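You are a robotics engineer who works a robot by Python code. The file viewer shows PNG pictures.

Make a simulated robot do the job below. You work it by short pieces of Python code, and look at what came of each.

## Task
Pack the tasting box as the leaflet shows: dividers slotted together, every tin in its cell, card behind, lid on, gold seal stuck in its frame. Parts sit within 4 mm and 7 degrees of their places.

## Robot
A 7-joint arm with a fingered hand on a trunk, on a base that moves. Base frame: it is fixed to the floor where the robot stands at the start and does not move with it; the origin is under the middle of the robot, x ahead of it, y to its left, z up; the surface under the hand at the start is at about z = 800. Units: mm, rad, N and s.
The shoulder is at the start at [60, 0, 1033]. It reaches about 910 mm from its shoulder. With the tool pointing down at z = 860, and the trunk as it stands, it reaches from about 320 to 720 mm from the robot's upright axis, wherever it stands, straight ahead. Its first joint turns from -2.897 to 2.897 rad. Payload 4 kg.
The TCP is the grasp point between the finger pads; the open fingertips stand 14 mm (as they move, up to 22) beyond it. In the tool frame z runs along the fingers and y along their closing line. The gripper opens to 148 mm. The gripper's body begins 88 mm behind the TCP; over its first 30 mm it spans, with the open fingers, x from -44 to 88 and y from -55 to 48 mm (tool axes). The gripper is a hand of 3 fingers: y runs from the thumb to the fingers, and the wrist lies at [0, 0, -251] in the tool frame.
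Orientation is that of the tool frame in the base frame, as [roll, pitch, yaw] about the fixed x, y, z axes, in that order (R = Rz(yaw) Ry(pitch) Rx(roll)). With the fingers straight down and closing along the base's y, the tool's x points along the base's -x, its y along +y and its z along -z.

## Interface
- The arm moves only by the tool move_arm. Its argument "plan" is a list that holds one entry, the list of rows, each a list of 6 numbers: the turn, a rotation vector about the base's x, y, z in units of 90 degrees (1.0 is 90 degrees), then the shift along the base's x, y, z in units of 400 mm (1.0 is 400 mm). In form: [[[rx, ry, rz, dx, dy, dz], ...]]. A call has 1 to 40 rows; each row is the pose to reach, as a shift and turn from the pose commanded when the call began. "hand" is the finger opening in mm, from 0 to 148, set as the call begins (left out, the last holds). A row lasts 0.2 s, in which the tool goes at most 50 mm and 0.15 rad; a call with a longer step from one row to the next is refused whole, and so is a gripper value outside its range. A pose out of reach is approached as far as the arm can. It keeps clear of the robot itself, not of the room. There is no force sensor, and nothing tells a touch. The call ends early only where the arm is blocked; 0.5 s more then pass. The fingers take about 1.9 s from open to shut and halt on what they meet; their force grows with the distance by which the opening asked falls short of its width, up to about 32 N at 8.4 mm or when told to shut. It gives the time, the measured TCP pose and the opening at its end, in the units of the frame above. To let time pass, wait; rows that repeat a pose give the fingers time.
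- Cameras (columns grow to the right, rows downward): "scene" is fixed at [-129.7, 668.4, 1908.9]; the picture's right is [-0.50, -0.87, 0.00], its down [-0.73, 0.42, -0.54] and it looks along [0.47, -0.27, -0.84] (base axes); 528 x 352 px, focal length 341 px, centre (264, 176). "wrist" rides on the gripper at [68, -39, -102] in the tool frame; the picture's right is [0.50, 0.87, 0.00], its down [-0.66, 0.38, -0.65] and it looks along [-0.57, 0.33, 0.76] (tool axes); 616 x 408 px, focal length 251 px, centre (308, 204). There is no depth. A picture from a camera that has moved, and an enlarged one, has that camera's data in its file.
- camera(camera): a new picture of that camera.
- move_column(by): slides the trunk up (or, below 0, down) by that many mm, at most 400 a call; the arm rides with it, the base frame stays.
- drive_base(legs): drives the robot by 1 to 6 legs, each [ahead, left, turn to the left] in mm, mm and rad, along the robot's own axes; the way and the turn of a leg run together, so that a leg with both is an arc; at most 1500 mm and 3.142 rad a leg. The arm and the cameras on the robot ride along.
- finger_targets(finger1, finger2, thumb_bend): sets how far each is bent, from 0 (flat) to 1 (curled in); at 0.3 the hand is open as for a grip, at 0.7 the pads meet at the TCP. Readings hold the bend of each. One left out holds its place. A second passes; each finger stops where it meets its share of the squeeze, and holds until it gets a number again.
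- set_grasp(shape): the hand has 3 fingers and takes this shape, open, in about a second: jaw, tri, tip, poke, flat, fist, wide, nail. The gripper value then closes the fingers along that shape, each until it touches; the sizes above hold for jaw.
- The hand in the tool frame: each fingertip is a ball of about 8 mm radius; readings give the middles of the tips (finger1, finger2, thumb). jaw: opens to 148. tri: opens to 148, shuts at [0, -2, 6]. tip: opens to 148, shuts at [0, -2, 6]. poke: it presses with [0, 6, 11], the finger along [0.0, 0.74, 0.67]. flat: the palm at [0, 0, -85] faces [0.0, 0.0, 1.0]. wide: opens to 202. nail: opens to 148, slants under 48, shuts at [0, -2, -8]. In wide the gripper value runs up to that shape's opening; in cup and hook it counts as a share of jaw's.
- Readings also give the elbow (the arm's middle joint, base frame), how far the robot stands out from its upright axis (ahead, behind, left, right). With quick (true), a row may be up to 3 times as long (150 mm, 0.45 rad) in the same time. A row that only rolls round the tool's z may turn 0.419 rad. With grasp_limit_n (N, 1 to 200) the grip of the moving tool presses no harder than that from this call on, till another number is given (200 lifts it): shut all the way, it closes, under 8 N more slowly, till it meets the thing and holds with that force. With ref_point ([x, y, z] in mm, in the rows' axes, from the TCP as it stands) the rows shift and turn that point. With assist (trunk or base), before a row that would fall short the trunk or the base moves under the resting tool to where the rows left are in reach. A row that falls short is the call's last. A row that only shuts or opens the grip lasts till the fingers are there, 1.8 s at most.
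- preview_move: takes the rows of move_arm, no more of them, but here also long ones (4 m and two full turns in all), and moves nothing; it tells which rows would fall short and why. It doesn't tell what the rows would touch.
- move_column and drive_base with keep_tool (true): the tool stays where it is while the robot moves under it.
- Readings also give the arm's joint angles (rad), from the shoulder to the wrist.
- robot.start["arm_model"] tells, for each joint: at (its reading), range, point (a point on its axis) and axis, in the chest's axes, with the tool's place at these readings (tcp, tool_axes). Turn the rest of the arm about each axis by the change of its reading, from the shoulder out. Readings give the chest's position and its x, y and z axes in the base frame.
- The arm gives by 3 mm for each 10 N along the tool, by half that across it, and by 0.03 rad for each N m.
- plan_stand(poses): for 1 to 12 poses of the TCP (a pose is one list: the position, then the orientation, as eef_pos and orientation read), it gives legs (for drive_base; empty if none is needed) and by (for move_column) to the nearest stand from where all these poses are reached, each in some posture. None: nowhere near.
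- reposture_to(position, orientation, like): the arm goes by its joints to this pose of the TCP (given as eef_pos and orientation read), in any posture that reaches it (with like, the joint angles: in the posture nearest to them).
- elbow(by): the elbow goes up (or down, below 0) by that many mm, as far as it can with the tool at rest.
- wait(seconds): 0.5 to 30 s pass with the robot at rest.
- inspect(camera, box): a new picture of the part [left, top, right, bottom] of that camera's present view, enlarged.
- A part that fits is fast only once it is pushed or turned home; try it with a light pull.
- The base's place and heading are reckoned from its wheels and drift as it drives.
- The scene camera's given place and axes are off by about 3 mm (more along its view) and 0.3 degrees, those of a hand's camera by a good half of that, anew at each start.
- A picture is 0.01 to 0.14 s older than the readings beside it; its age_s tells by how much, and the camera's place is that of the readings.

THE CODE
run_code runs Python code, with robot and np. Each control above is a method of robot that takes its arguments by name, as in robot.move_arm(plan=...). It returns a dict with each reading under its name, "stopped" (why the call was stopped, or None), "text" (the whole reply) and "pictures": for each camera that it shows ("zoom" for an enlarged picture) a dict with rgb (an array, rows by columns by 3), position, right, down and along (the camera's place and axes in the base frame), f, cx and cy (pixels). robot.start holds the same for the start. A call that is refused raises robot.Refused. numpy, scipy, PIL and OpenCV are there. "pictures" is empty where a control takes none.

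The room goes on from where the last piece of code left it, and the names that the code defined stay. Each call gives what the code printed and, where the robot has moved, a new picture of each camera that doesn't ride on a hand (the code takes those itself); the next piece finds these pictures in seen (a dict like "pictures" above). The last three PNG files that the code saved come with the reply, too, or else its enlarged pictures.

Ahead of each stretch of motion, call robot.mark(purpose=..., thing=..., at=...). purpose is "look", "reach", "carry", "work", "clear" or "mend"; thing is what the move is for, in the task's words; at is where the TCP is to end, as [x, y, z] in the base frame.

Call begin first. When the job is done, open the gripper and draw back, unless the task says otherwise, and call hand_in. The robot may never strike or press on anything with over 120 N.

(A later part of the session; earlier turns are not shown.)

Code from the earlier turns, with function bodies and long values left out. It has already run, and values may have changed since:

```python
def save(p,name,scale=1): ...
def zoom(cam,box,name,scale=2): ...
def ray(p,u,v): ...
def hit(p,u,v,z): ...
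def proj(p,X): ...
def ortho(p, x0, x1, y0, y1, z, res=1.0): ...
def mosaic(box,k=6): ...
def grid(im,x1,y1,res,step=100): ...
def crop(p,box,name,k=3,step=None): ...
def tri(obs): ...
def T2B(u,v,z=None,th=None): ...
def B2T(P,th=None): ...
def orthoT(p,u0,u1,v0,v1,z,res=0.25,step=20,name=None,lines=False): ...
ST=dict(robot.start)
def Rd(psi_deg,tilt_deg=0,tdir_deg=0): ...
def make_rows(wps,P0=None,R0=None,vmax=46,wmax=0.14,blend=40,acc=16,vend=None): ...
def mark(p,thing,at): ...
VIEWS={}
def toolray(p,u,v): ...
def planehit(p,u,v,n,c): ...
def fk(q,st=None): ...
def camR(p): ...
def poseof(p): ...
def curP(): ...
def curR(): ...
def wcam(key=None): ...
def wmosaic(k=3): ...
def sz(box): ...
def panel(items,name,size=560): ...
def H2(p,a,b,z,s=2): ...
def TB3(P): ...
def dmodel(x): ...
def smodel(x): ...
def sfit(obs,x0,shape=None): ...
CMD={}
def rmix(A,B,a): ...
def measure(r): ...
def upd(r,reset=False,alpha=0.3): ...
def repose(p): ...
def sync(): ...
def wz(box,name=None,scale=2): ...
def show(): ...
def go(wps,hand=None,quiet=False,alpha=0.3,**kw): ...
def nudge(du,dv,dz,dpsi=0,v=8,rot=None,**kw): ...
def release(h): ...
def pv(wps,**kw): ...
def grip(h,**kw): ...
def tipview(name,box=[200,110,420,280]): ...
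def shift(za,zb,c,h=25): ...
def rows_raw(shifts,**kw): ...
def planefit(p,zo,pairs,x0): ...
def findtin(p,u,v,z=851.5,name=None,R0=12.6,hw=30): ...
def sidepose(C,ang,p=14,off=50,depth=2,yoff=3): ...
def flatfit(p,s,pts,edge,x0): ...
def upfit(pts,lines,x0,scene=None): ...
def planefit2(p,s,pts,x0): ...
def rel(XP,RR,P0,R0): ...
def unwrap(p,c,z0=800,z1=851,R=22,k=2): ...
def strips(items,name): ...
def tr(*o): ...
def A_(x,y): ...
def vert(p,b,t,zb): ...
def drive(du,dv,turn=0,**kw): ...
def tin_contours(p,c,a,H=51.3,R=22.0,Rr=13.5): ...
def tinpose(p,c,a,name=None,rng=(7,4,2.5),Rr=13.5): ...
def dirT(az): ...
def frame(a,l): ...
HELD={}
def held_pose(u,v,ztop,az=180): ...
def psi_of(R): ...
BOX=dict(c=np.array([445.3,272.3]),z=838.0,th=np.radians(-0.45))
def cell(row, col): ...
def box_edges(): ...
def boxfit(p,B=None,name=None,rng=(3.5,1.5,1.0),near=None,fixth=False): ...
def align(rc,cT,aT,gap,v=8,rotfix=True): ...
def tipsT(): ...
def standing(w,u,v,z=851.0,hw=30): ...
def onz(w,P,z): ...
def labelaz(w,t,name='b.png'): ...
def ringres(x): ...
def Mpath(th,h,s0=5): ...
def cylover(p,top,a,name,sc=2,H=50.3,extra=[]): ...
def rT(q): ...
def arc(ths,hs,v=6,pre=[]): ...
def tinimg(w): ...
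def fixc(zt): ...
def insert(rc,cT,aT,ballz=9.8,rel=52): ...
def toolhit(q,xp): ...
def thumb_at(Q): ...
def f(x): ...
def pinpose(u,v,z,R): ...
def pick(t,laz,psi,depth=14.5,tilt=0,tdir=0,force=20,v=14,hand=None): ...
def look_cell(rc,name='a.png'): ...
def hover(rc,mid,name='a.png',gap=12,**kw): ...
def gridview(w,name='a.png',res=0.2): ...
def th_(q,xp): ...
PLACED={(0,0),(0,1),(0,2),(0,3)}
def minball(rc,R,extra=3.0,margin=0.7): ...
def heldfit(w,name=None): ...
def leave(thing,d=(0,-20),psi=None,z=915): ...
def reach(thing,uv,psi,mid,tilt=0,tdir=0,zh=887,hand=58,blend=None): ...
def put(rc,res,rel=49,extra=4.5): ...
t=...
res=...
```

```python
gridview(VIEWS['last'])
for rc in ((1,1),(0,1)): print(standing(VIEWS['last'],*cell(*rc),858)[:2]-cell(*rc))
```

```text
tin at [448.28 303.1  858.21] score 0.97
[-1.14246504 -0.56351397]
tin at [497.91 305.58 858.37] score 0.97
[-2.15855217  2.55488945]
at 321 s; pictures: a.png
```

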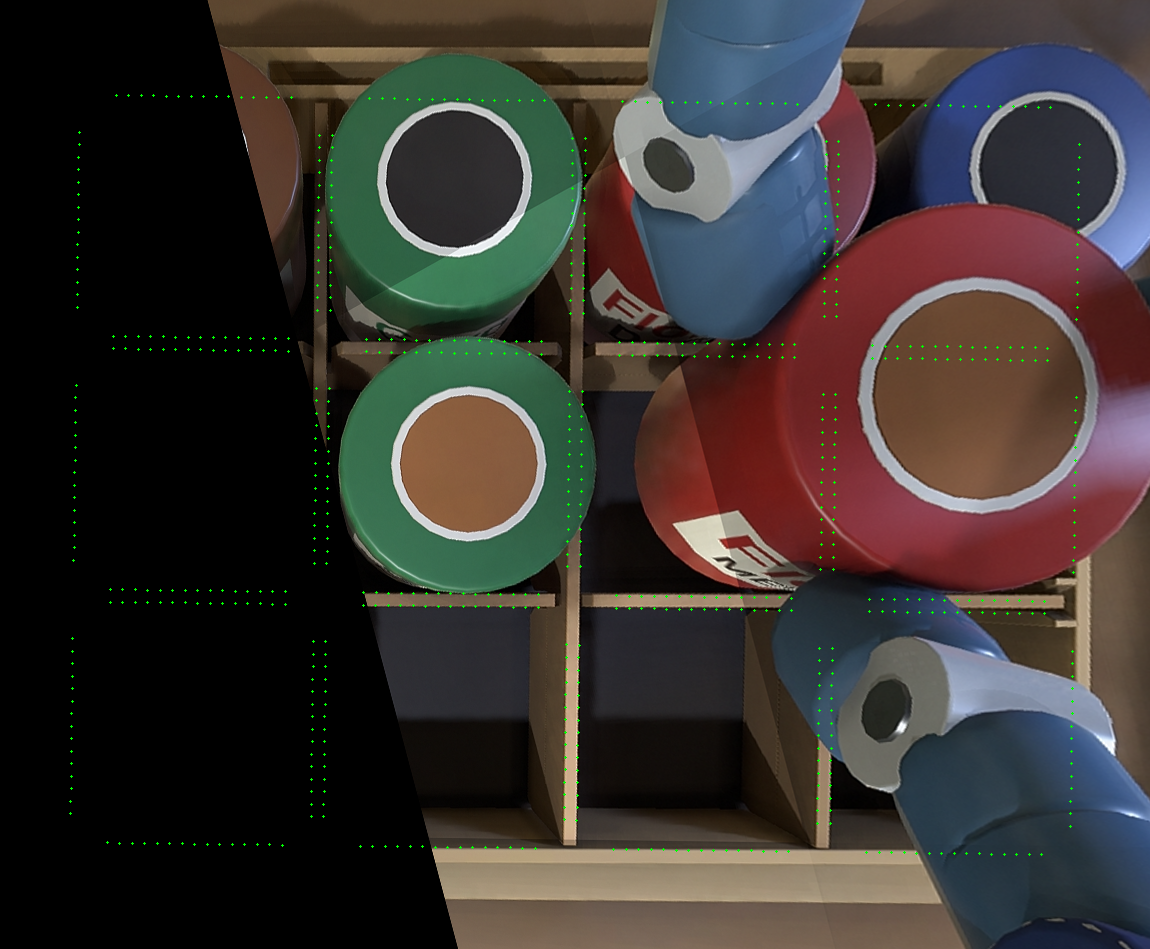

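```python
if put((1,2),res):
    leave('medium red tin',(-5,-22),psi=-13,z=925)
    for tl in (6,8,10):
        pv([(T2B(420,-200,935),Rd(5),46),(T2B(560,-590,935),Rd(22,tl,-45),46),(T2B(586,-665,890),Rd(25,tl+1,-45),22),(T2B(587,-666,841),Rd(25,tl,-45),14)],blend=[80,30,10])
```

```text
tips over rim 9.8
descend 31.9 bottom above floor 2.8
t 322.8 T [448.4 251.  852.7] err [ 1.9 -0.   0.2] psi -14.95 zaxisT [ 0.0011 -0.0074 -1.    ] open 43.3 q [1.276, -1.213, 1.829, 1.37, 1.159, 1.407, 0.513] stop None
tin at [449.26 253.77 858.67] score 0.96
seated [0.5 0.8]
28 rows; would fall short: row 19, 20, 21, 22, 23, 24, 25, 26, 27, 28 (row 19: joint 1 at its end (1 is at the shoulder); short by 15.0 mm and 0.017 rad; no clear posture reaches the last pose from here; it does with the base 100.0 mm ahead and 0.0 to the left; it does with the tool turned by [0.0, -0.262, 0.017] rad about the base axes; with assist the robot looks for a place from which the rows are in reach)
fingertips at the last pose, as now bent (base frame): [[765.0, -407.0, 833.0], [804.0, -447.0, 839.0], [750.0, -461.0, 834.0]]
28 rows; would fall short: row 19, 20, 21, 22, 23, 24, 25, 26, 27, 28 (row 19: joint 1 at its end (1 is at the shoulder); short by 7.0 mm and 0.0 rad; another posture of the arm reaches the last pose; with assist the robot looks for a place from which the rows are in reach)
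fingertips at the last pose, as now bent (base frame): [[766.0, -407.0, 833.0], [804.0, -447.0, 840.0], [750.0, -461.0, 834.0]]
28 rows; would fall short: row 20, 21, 22, 23, 24, 25, 26, 27, 28 (row 20: joint 1 at its end (1 is at the shoulder); short by 30.0 mm and 0.017 rad; another posture of the arm reaches the last pose; with assist the robot looks for a place from which the rows are in reach)
fingertips at the last pose, as now bent (base frame): [[766.0, -407.0, 832.0], [804.0, -447.0, 841.0], [751.0, -461.0, 834.0]]
at 325 s; pictures: scene, c.png
```

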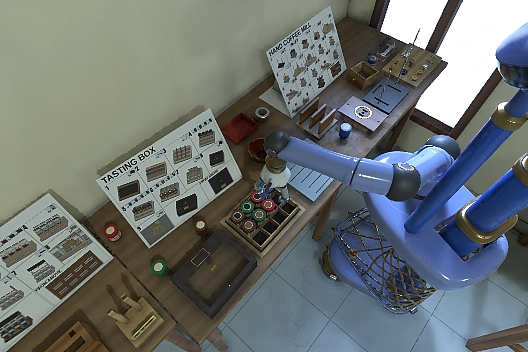

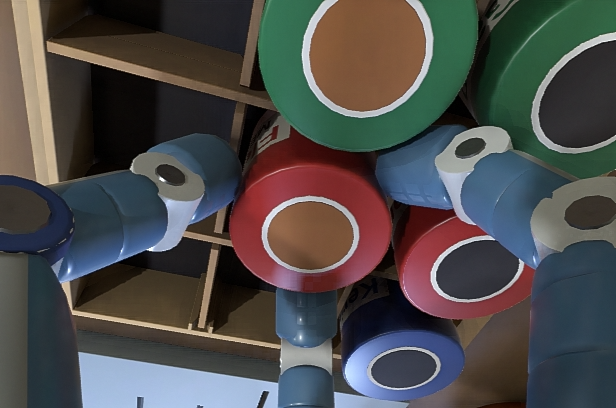

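```python
import io,contextlib
tail=[(T2B(560,-590,940),Rd(22,9,-45),46),(T2B(586,-665,890),Rd(25,10,-45),22),(T2B(587,-666,841),Rd(25,9,-45),14)]
for u,v,z in [(380,-200,935),(365,-200,935),(350,-200,960),(365,-260,935),(365,-120,935),(380,-200,1000),(400,-200,1040)]:
    with contextlib.redirect_stdout(io.StringIO()):
        r=pv([(T2B(u+10,v+110,z),Rd(-5),46),(T2B(u,v-50,z),Rd(8),40)]+tail,blend=[50,50,30,10])
    print(u,v,z,r['text'][:150].replace('\n',' '))
print(robot.start['arm_model'])
```

```text
380 -200 935 every row is in reach fingertips at the last pose, as now bent (base frame): [[766.0, -407.0, 832.0], [804.0, -447.0, 840.0], [750.0, -461.0, 834.0]]
365 -200 935 every row is in reach fingertips at the last pose, as now bent (base frame): [[766.0, -407.0, 832.0], [804.0, -447.0, 840.0], [750.0, -461.0, 834.0]]
350 -200 960 every row is in reach fingertips at the last pose, as now bent (base frame): [[766.0, -407.0, 832.0], [804.0, -447.0, 840.0], [750.0, -461.0, 834.0]]
365 -260 935 every row is in reach fingertips at the last pose, as now bent (base frame): [[766.0, -407.0, 832.0], [804.0, -447.0, 840.0], [750.0, -461.0, 834.0]]
365 -120 935 every row is in reach fingertips at the last pose, as now bent (base frame): [[766.0, -407.0, 832.0], [804.0, -447.0, 840.0], [750.0, -461.0, 834.0]]
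380 -200 1000 every row is in reach fingertips at the last pose, as now bent (base frame): [[766.0, -407.0, 832.0], [804.0, -447.0, 840.0], [750.0, -461.0, 834.0]]
400 -200 1040 every row is in reach fingertips at the last pose, as now bent (base frame): [[766.0, -407.0, 832.0], [804.0, -447.0, 840.0], [750.0, -461.0, 834.0]]
{'at': [-0.04747, -0.20525, -0.32899, 1.84115, -0.06615, 1.49505, -1.8408], 'range': [[-2.86234, 2.86234], [-1.46608, 2.05949], [-2.56563, 2.56563], [0.03491, 2.56563], [-2.86234, 2.86234], [-2.00713, 2.00713], [-3.00197, 3.00197]], 'point': [[60.0, 0.0, -161.7], [60.0, 0.0, 0.2], [39.5, -1.0, 99.1], [25.9, -13.5, 336.8], [127.3, -44.1, 365.3], [338.7, -102.6, 348.6], [338.7, -102.6, 278.6]], 'axis': [[0.0, 0.0, -1.0], [-0.0475, 0.9989, 0.0], [-0.2035, -0.0097, 0.979], [0.2709, 0.9603, 0.0659], [0.961, -0.2659, -0.0757], [0.2667, 0.9638, 0.0], [0.0, 0.0, -1.0]], 'slides': [False, False, False, False, False, False, False], 'tcp': [338.7, -102.5, 97.9], 'tool_axes': [[-1.0, -0.0001, 0.0], [-0.0001, 1.0, 0.0], [0.0, 0.0, -1.0]]}
at 325 s; pictures: scene
```

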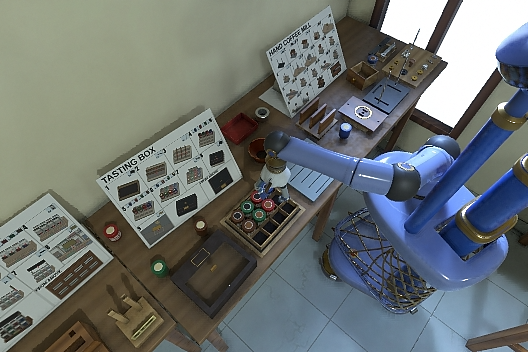

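```python
w,t=reach('medium blue tin',(586,-665),25,[(T2B(390,-90,935),Rd(-5),46),(T2B(378,-240,940),Rd(8),40),(T2B(560,-420,945),Rd(16,3,-45),46),(T2B(578,-640,920),Rd(24,9,-45),40)],tilt=9,tdir=-45,zh=888,hand=55,blend=[50,50,70,20])
```

```text
29 rows; every row is in reach
fingertips at the last pose, as now bent (base frame): [[764.0, -407.0, 832.0], [803.0, -447.0, 840.0], [749.0, -460.0, 834.0]]
t 331.5 T [ 586.8 -664.   888.9] err [1.  1.3 1.2] psi 25.50 zaxisT [ 0.1122 -0.105  -0.9881] open 55.2 q [0.586, 1.243, 0.654, 0.433, -0.628, 1.396, -1.096] stop None
elbow [ 314. -422. 1112.]
tin at [ 584.66 -666.47  852.32] score 0.96
label edges: rise 148.75 18 -> centre 209.75 | fall 160.75 -73 -> centre 99.75
at 331 s; pictures: scene, a.png, b.png
```

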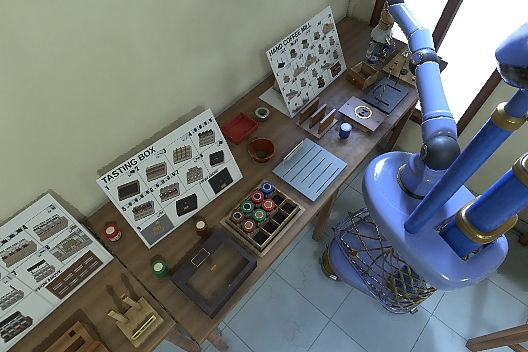

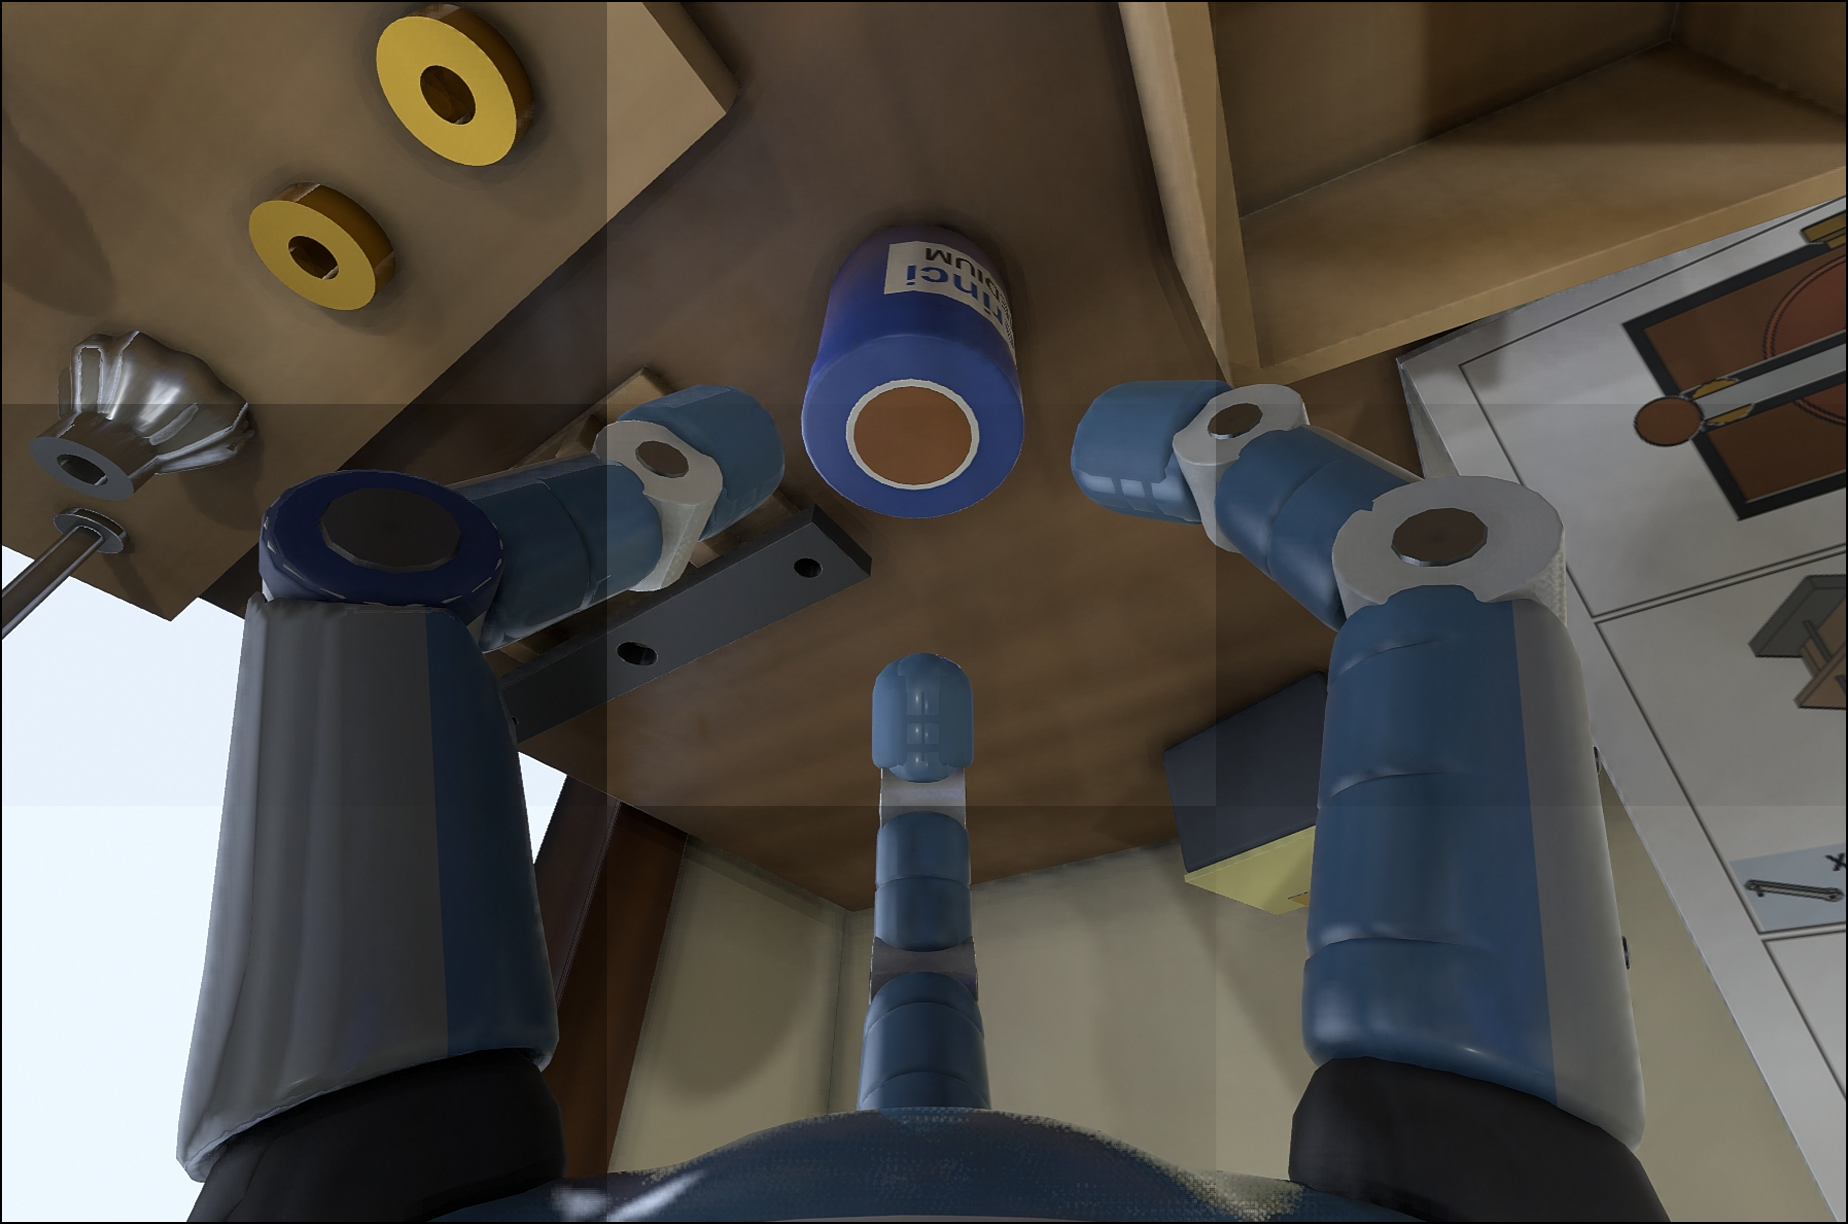

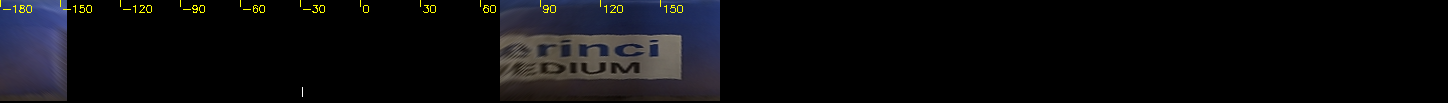

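```python
VIEWS['mb1']=w
r=pv([(T2B(584.5,-666,839),Rd(24.75,8,-45),14)])
tl=8 if 'every row' in r['text'] else 9.5
w=pick(t,99.75,24.75,depth=16,tilt=tl,tdir=-45)
mark('carry','medium blue tin',T2B(*cell(1,3),856)); BOX.update(c=np.array([446.8,276.0]),z=838.3,th=np.radians(-0.45))
go([(CMD['P']+T2B(-2,2,30),None,12)],acc=8)
w2=wz([150,60,470,290]); heldfit(w2); print(HELD,ST['fingertips'])
if ST['opening']>35:
    res=hover((1,3),[(T2B(575,-650,945),Rd(27,9,-43),20),(T2B(565,-400,948),Rd(52,8,-18),30),(T2B(480,-60,945),Rd(80,8,10),30),(T2B(448,185,922),Rd(103,8,33),28)],blend=[35,80,80,20],gap=21)
    if res: print(ST['fingertips'])
```

```text
5 rows; every row is in reach
fingertips at the last pose, as now bent (base frame): [[763.0, -405.0, 830.0], [804.0, -450.0, 838.0], [746.0, -464.0, 831.0]]
t 332.6 T [ 585.1 -666.3  841.1] err [0.3 1.6 1.1] psi 25.12 zaxisT [ 0.0967 -0.1025 -0.99  ] open 55.1 q [0.597, 1.293, 0.63, 0.478, -0.632, 1.319, -1.079] stop None
opening 41.6 tips [[23.0, 13.0, 4.9], [-24.7, 14.2, 5.8], [-0.7, -26.8, 5.2]] stop None
tin at [ 583.51 -664.82  854.6 ] score 0.96
raw [  0.1  -0.4 -13.9] {'c': array([ -2.881,   1.26 , -10.067]), 'a': array([-0.134,  0.044, -0.99 ]), 'l': array([ 0.957,  0.265, -0.118])}
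t 335.5 T [ 583.3 -665.5  869.5] err [ 0.4 -0.5 -1.3] psi 25.02 zaxisT [ 0.0972 -0.1017 -0.99  ] open 41.6 q [0.586, 1.262, 0.63, 0.442, -0.62, 1.379, -1.093] stop None
tin at [ 581.53 -664.12  883.24] score 0.96
tin top [ 582.7 -665.   881.9] axis [-0.027  0.016  1.   ] bottom [ 584.1 -665.8  832. ] res 0.19
{'c': array([ -1.00290704,   0.22742714, -12.4387463 ]), 'a': array([-0.10763954,  0.0276924 , -0.99380424]), 'l': array([ 0.95703457,  0.26497674, -0.11778016])} [[23.0, 13.0, 4.9], [-24.7, 14.2, 5.8], [-0.7, -26.8, 5.2]]
hover [446.5 200.2 896.8] 105.3
36 rows; every row is in reach
fingertips at the last pose, as now bent (base frame): [[332.0, 333.0, 890.0], [370.0, 360.0, 895.0], [373.0, 312.0, 891.0]]
t 343.0 T [445.5 200.1 895.9] err [-1.2 -0.2 -1.1] psi 105.46 zaxisT [ 0.0949  0.0557 -0.9939] open 41.6 q [-0.497, 0.761, 0.988, 1.662, -0.791, 1.038, -0.436] stop None
box [446.26 276.3  839.72] deg -0.1 n 74 (u,v edges 18 56 ) res 0.18
cell [446.1 200.3]
tin at [445.13 199.79 908.91] score 0.97
tin top [445.5 200.1 908.4] axis [-0.008 -0.005  1.   ] bottom [445.9 200.4 858.4] res 0.15
in hand [ -1.3   0.4 -12.4] [-0.098  0.026 -0.995]
[[23.0, 13.0, 4.9], [-24.2, 12.6, 5.3], [-0.7, -26.8, 5.2]]
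at 343 s; pictures: scene, a.png
```

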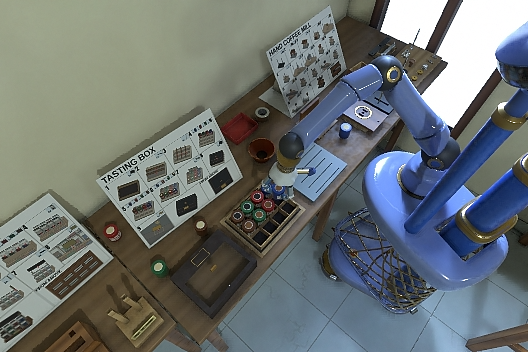

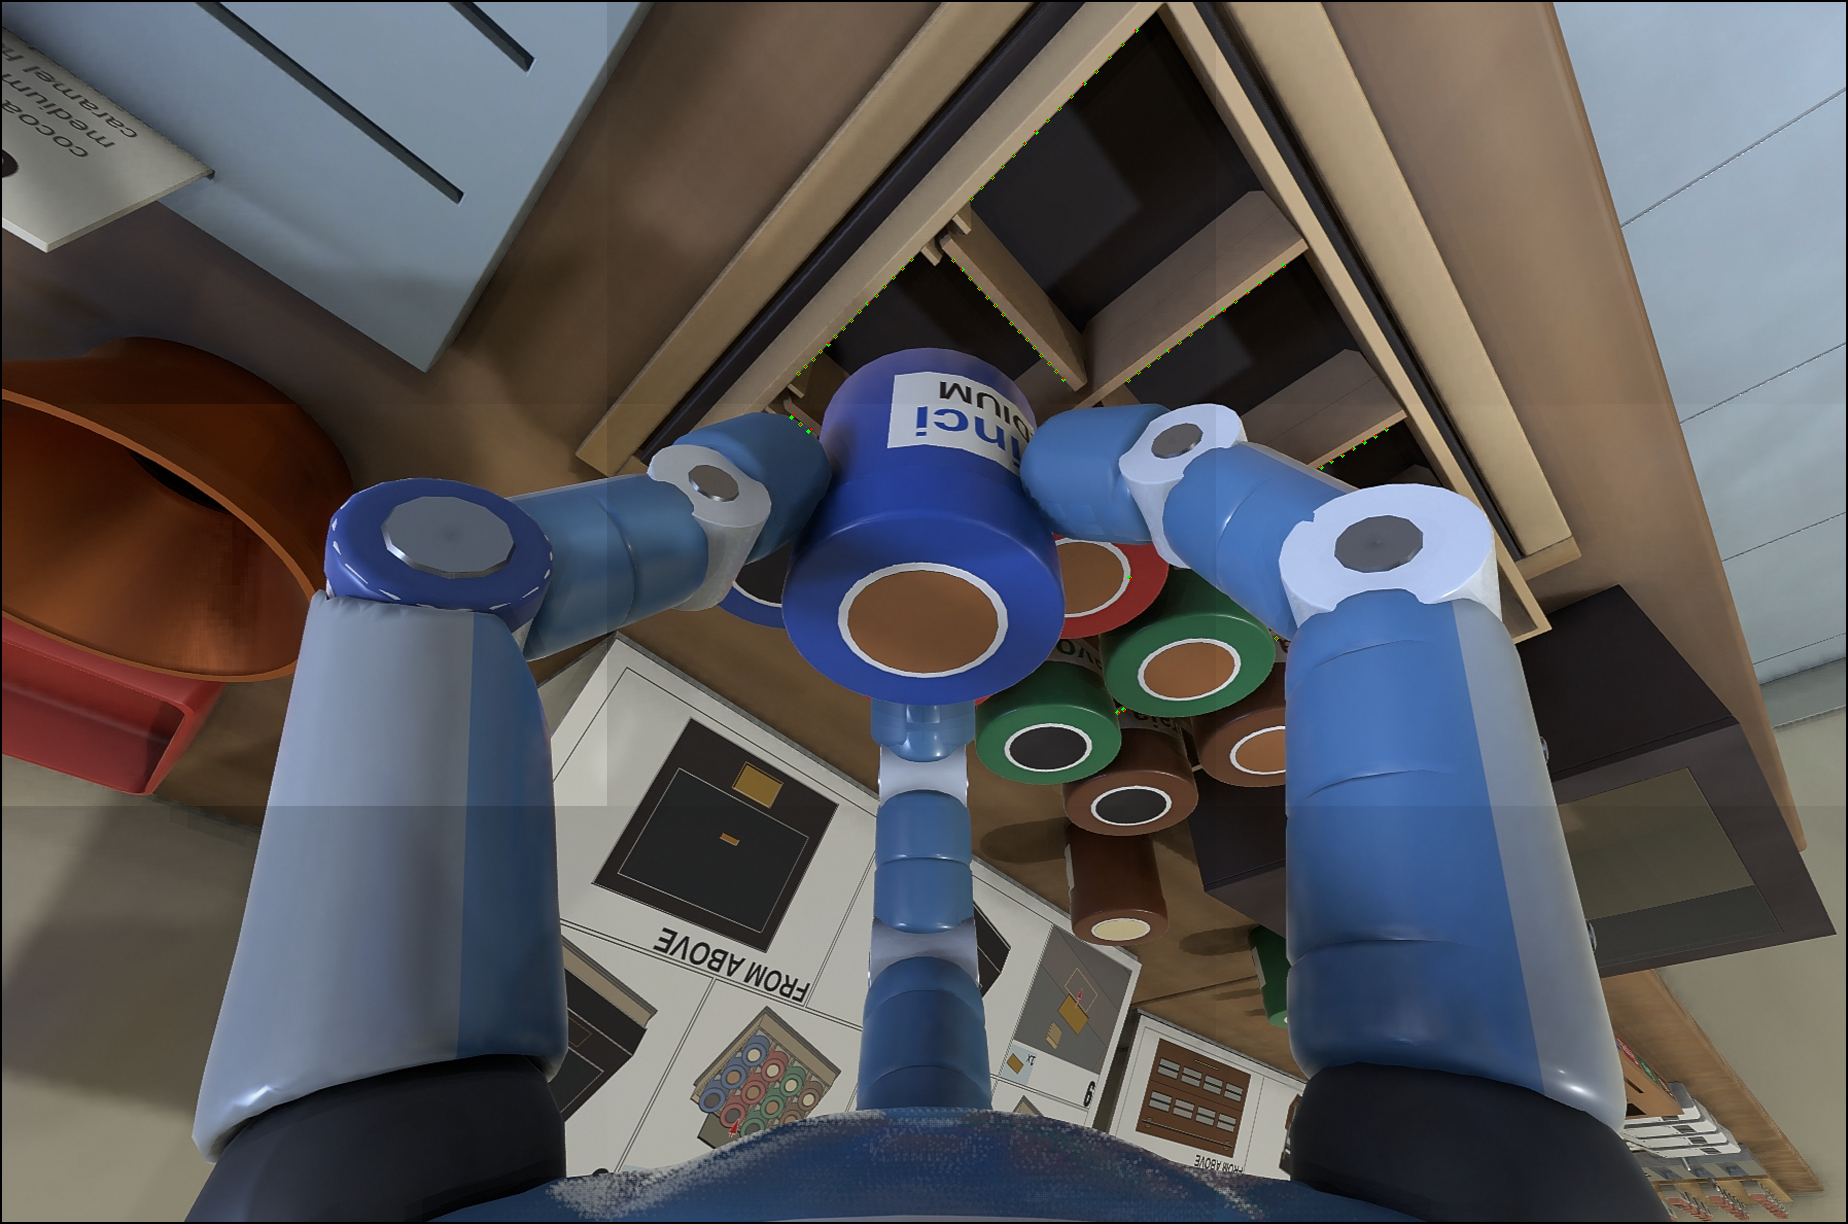

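```python
BOX['z']=839.2
if put((1,3),res):
    leave('medium blue tin',(0,-25),psi=102)
    w,t=reach('light blue tin',(443,-226),89,[(T2B(440,-180,915),Rd(91),46)])
```

```text
tips over rim 9.8
descend 25.6 bottom above floor 10.8
t 344.5 T [446.2 200.2 857.2] err [-0.8 -0.2  1. ] psi 105.49 zaxisT [ 0.0938  0.0574 -0.9939] open 41.6 q [-0.515, 0.82, 0.953, 1.695, -0.862, 0.972, -0.384] stop None
tin at [444.42 197.82 859.63] score 0.96
seated [-1.7 -2.5]
16 rows; every row is in reach
fingertips at the last pose, as now bent (base frame): [[462.0, -63.0, 835.0], [515.0, -46.0, 835.0], [503.0, -100.0, 836.0]]
t 349.9 T [ 442.4 -226.8  886.5] err [-0.7 -1.  -0.6] psi 88.88 zaxisT [ 0.001  0.    -1.   ] open 56.8 q [0.85, 0.482, 1.218, 2.203, -0.611, 0.86, -1.124] stop None
elbow [ 194. -317. 1326.]
tin at [ 441.58 -226.52  852.46] score 0.97
label edges: rise -158.25 70 -> centre -97.25 | fall -89.75 -12 -> centre -150.75
at 350 s; pictures: scene, c.png, a.png, b.png
```

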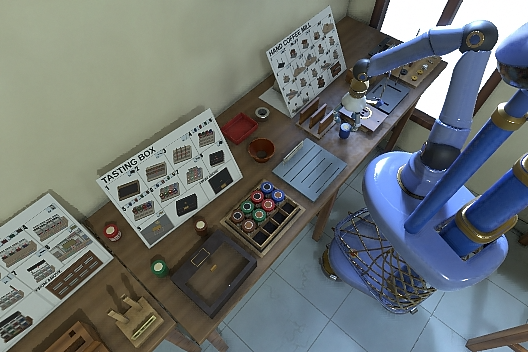

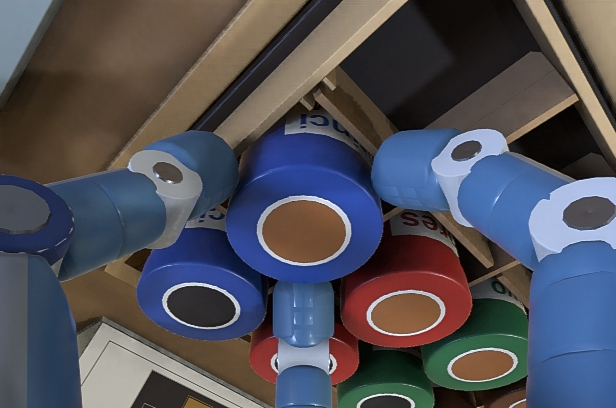

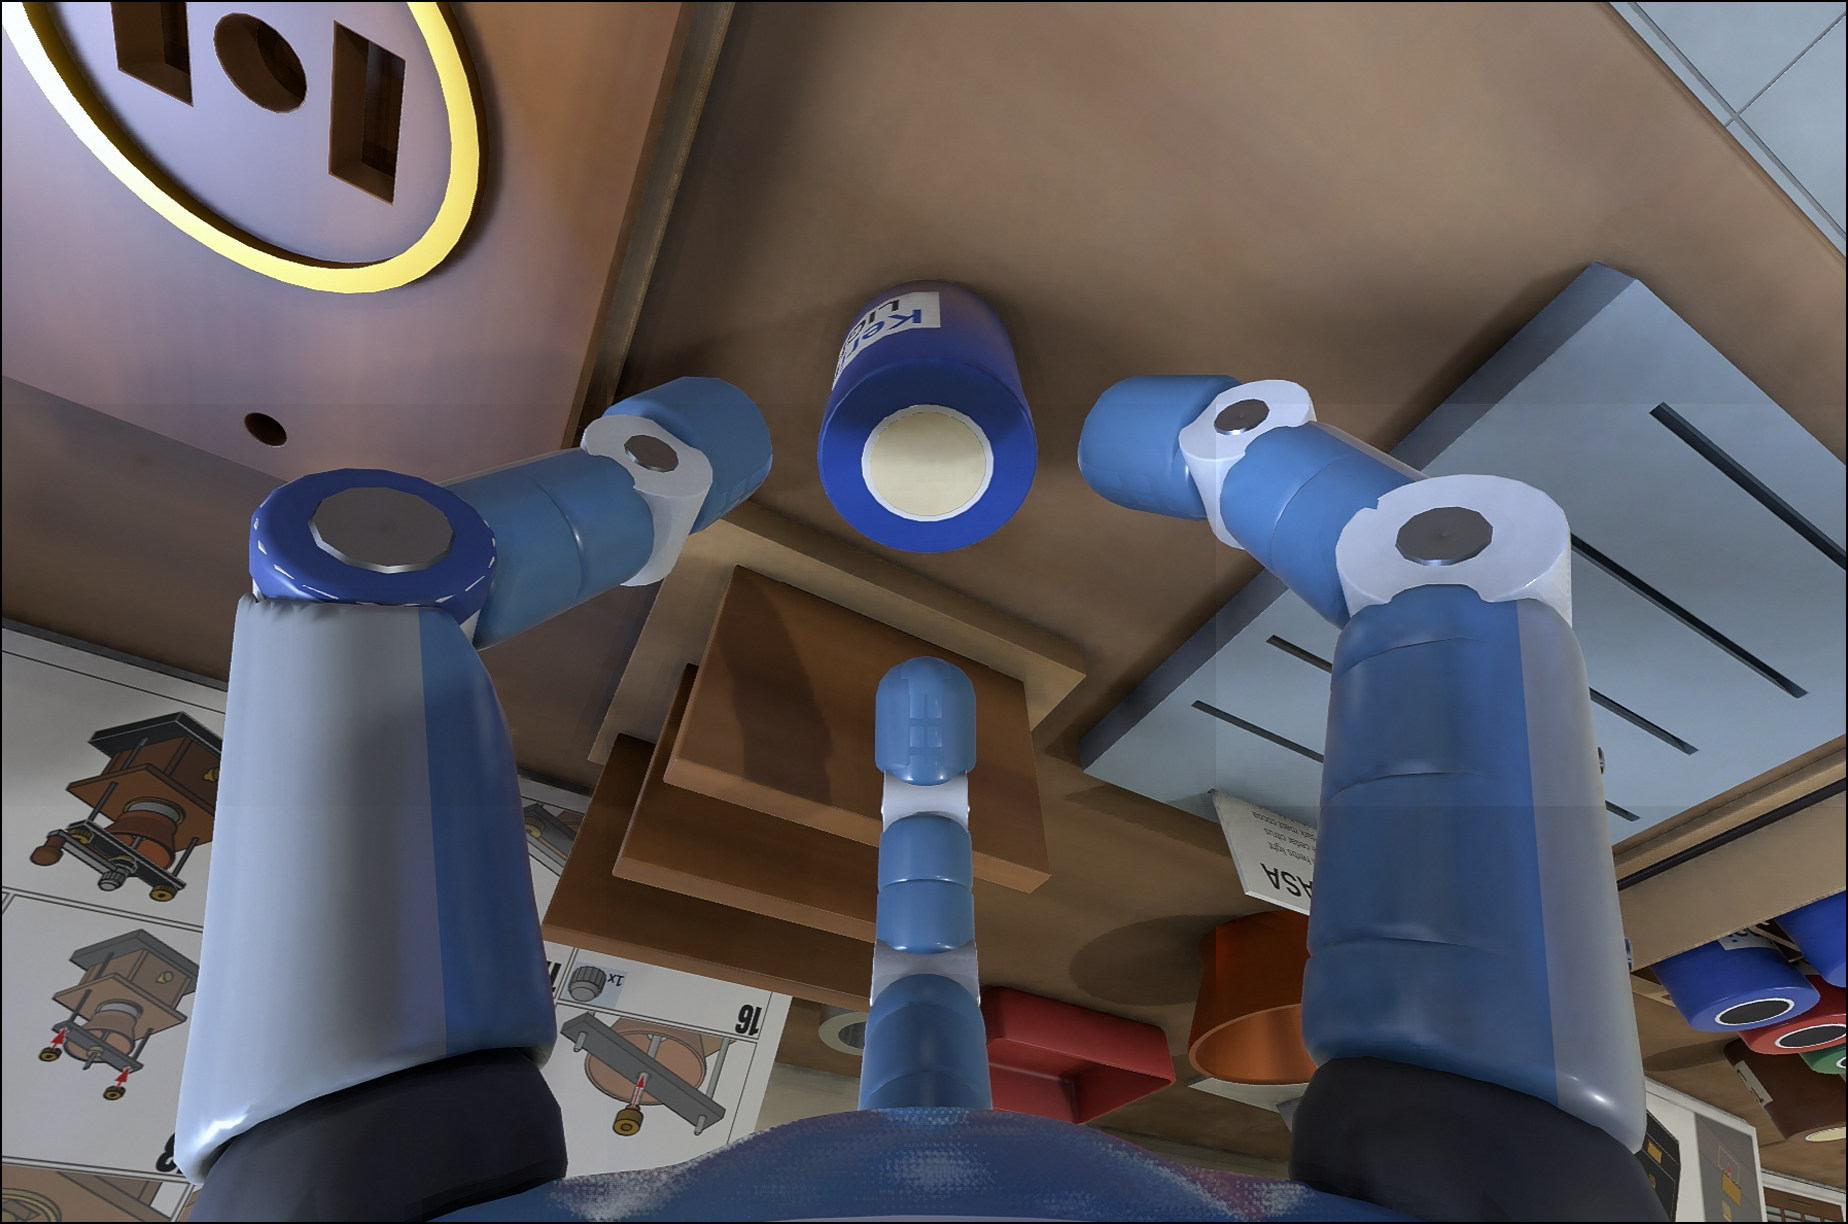

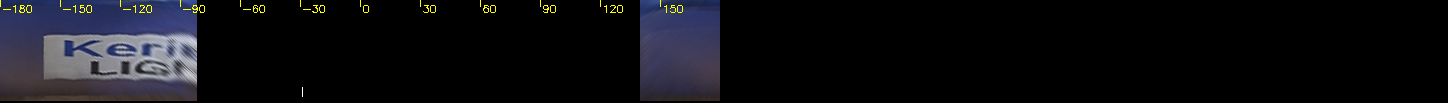

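```python
w=pick(t,-97.25,89,depth=14.5)
mark('carry','light blue tin',T2B(*cell(2,3),855)); BOX.update(c=np.array([448.5,277.5]),z=838.3,th=np.radians(-0.35))
res=hover((2,3),[(CMD['P']+[0,0,55],None,16),(T2B(440,-30,902),Rd(50),26),(T2B(399,180,912),Rd(10),28)],blend=[30,80,15],gap=21)
if res: print(ST['fingertips']); gridview(VIEWS['last'],'b.png')
```

```text
t 351.1 T [ 443.4 -225.7  841. ] err [ 0.4  0.2 -1. ] psi 88.97 zaxisT [ 1.0e-04 -1.1e-03 -1.0e+00] open 56.8 q [0.714, 0.559, 1.061, 2.238, -0.742, 0.757, -1.018] stop None
opening 41.4 tips [[24.4, 12.8, 4.2], [-23.2, 14.8, 4.7], [0.5, -27.0, 4.6]] stop None
tin at [ 441.82 -226.57  853.43] score 0.97
raw [  1.6  -0.8 -12.5] {'c': array([  0.034,   0.142, -10.306]), 'a': array([-0.   , -0.001, -1.   ]), 'l': array([ 0.108, -0.994,  0.001])}
hover [397.2 201.8 899. ] 6.2
22 rows; every row is in reach
fingertips at the last pose, as now bent (base frame): [[312.0, 347.0, 894.0], [333.0, 305.0, 894.0], [286.0, 309.0, 894.0]]
t 357.5 T [398.6 201.5 899. ] err [ 1.7 -0.4 -0. ] psi 6.13 zaxisT [ 1.e-04  6.e-04 -1.e+00] open 41.4 q [-0.705, 0.623, 0.726, 1.674, -0.469, 1.025, 1.152] stop None
box [448.26 278.43 837.45] deg -0.28 n 115 (u,v edges 69 46 ) res 0.18
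cell [397.2 202.7]
tin at [397.56 203.12 911.38] score 0.97
tin top [397.7 202.9 911.1] axis [-0.006  0.001  1.   ] bottom [398.  202.9 861.1] res 0.32
in hand [  1.6  -0.8 -12.1] [ 0.003 -0.006 -1.   ]
[[24.4, 12.8, 4.2], [-23.0, 12.7, 5.5], [0.5, -27.0, 4.6]]
at 357 s; pictures: scene, a.png, b.png
```

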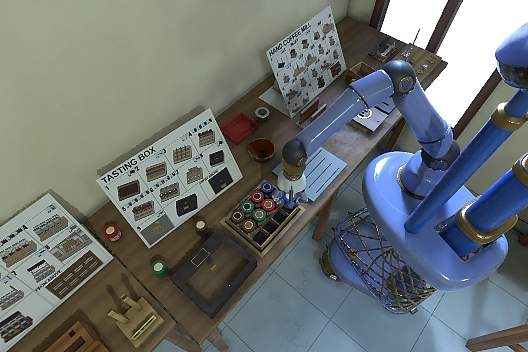

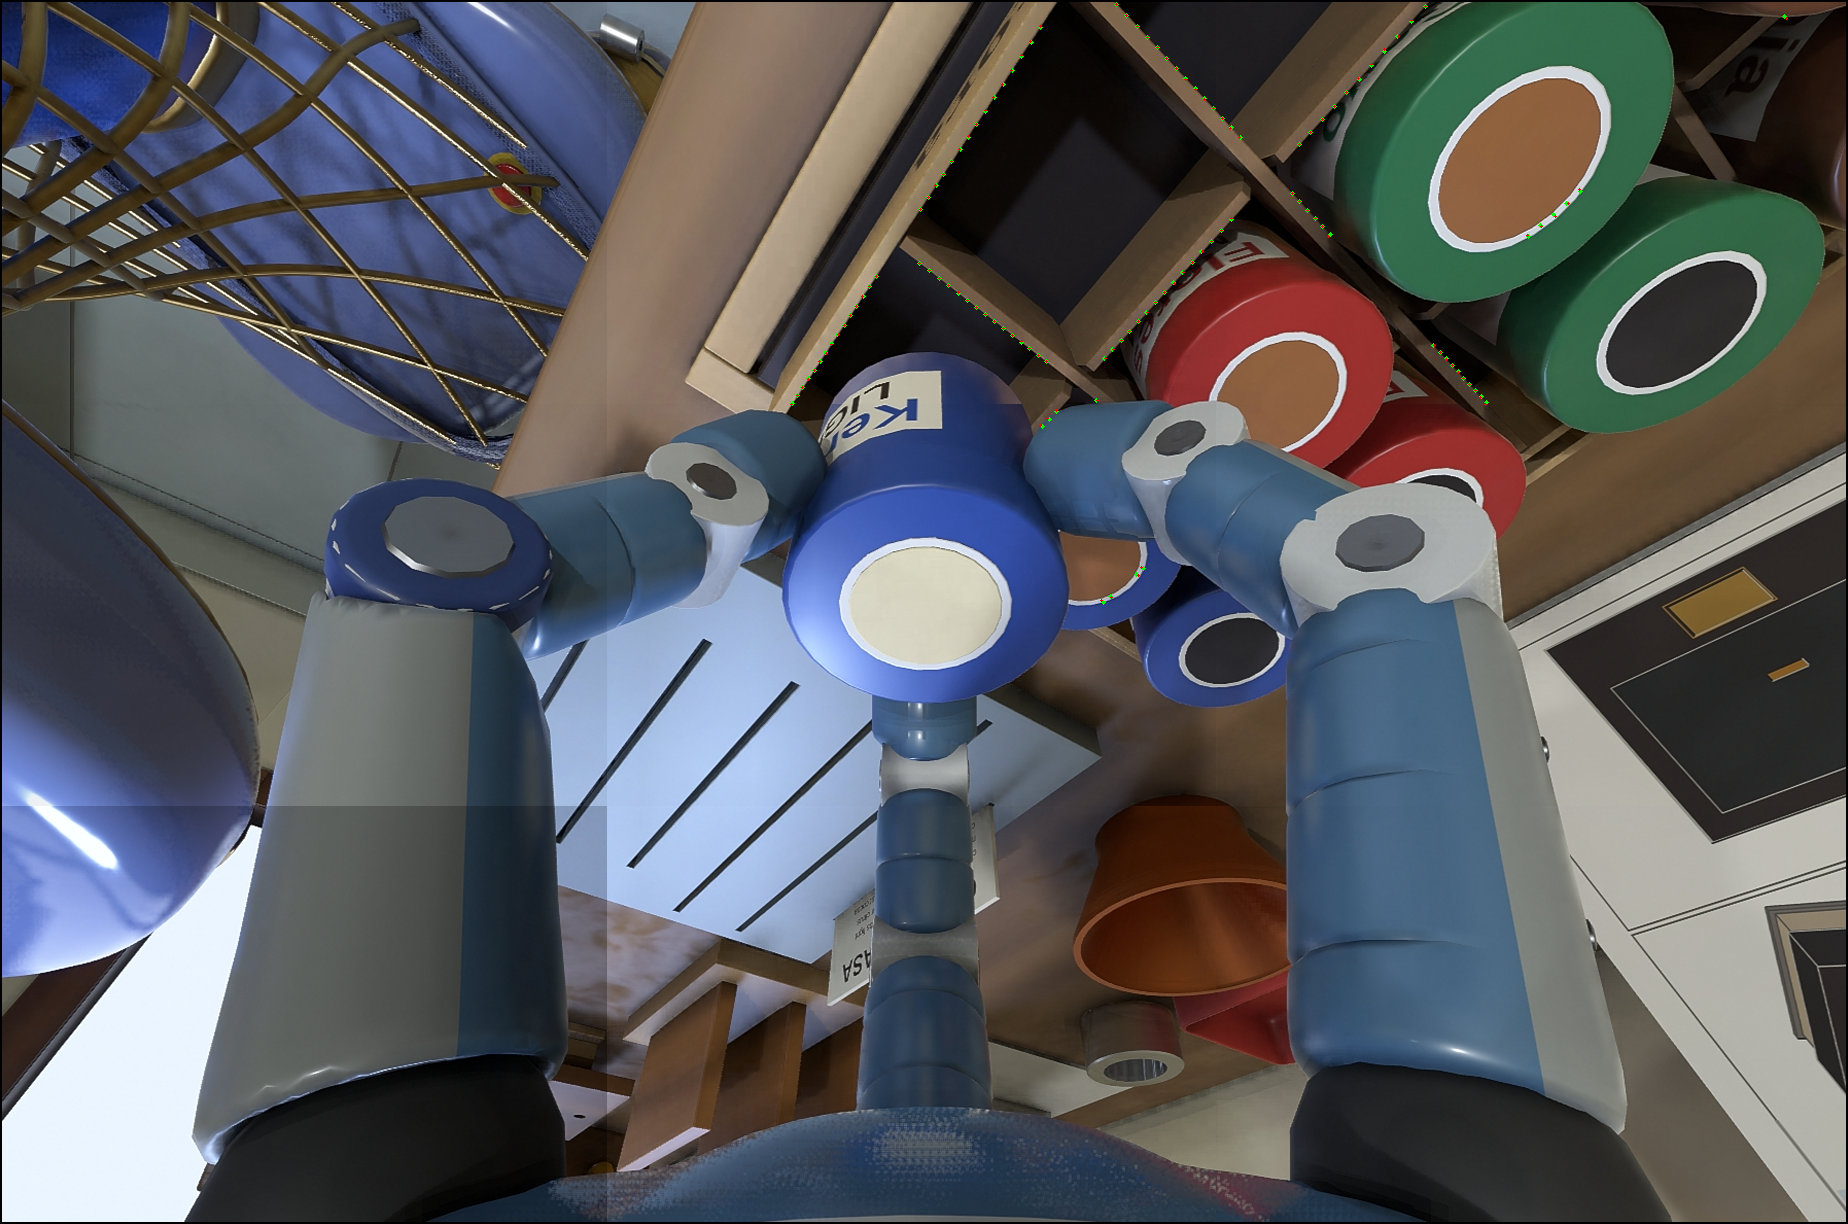

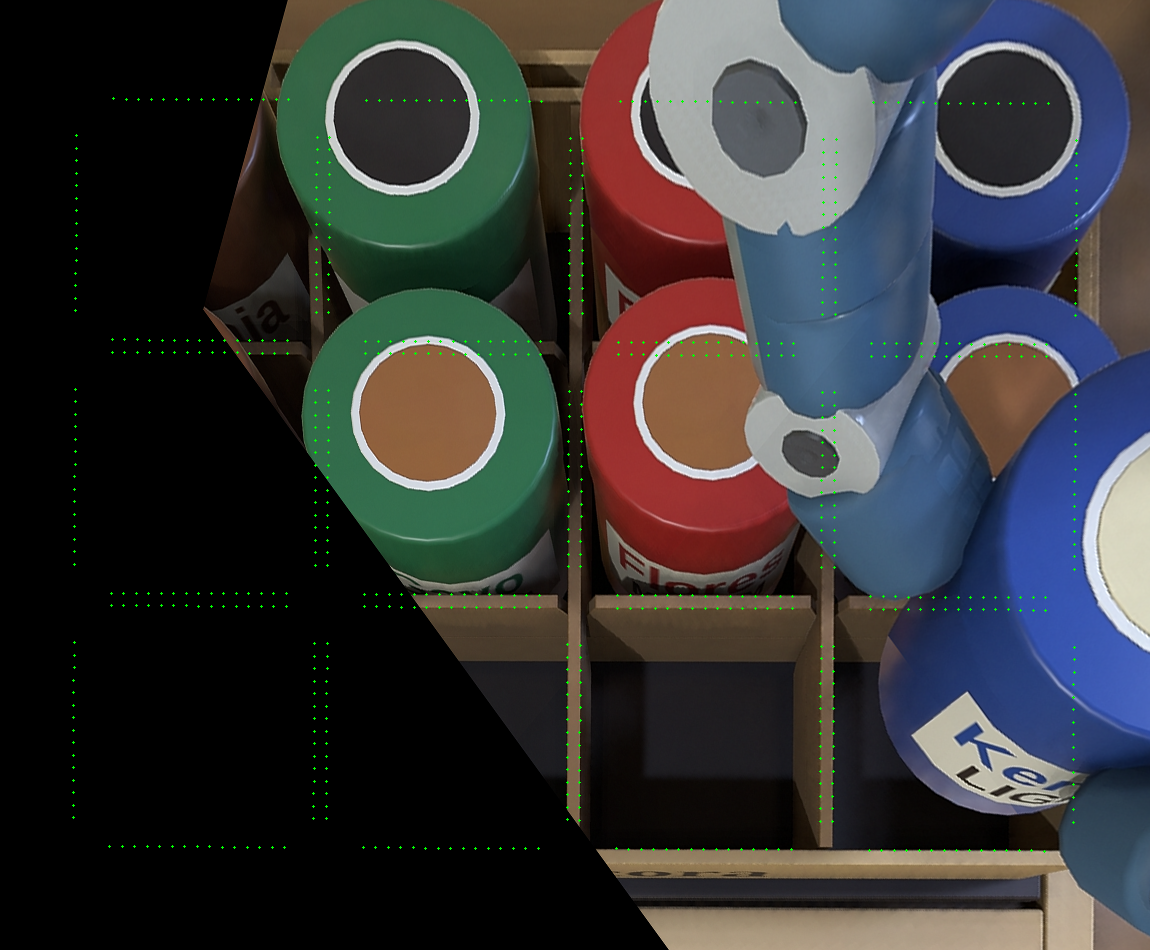

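```python
BOX['z']=837.9
if put((2,3),res): leave('light blue tin',(10,15),psi=8,z=925)
p=VIEWS['db5']; print([H2(p,*q,0,1).round(0) for q in((1150,703),(1015,830),(1130,872))])
orthoT(p,-900,400,200,2000,0,1.5,200,'a.png')
s=robot.camera(camera='scene')['pictures']['scene']; orthoT(s,-500,500,-300,1000,0,1.2,100,'b.png')
```

```text
tips over rim 9.8
descend 27.4 bottom above floor 7.7
t 359.3 T [397.1 201.1 853.6] err [-0.3 -0.4  0.5] psi 6.15 zaxisT [ 2.e-04  3.e-04 -1.e+00] open 41.4 q [-0.721, 0.696, 0.702, 1.719, -0.543, 0.927, 1.208] stop None
tin at [395.98 202.83 858.28] score 0.97
seated [-1.3  0.1]
[array([-1022.,  1212.,     0.]), array([-1010.,  1898.,     0.]), array([-1816.,  2236.,     0.])]
at 362 s; pictures: scene, c.png, a.png, b.png
```

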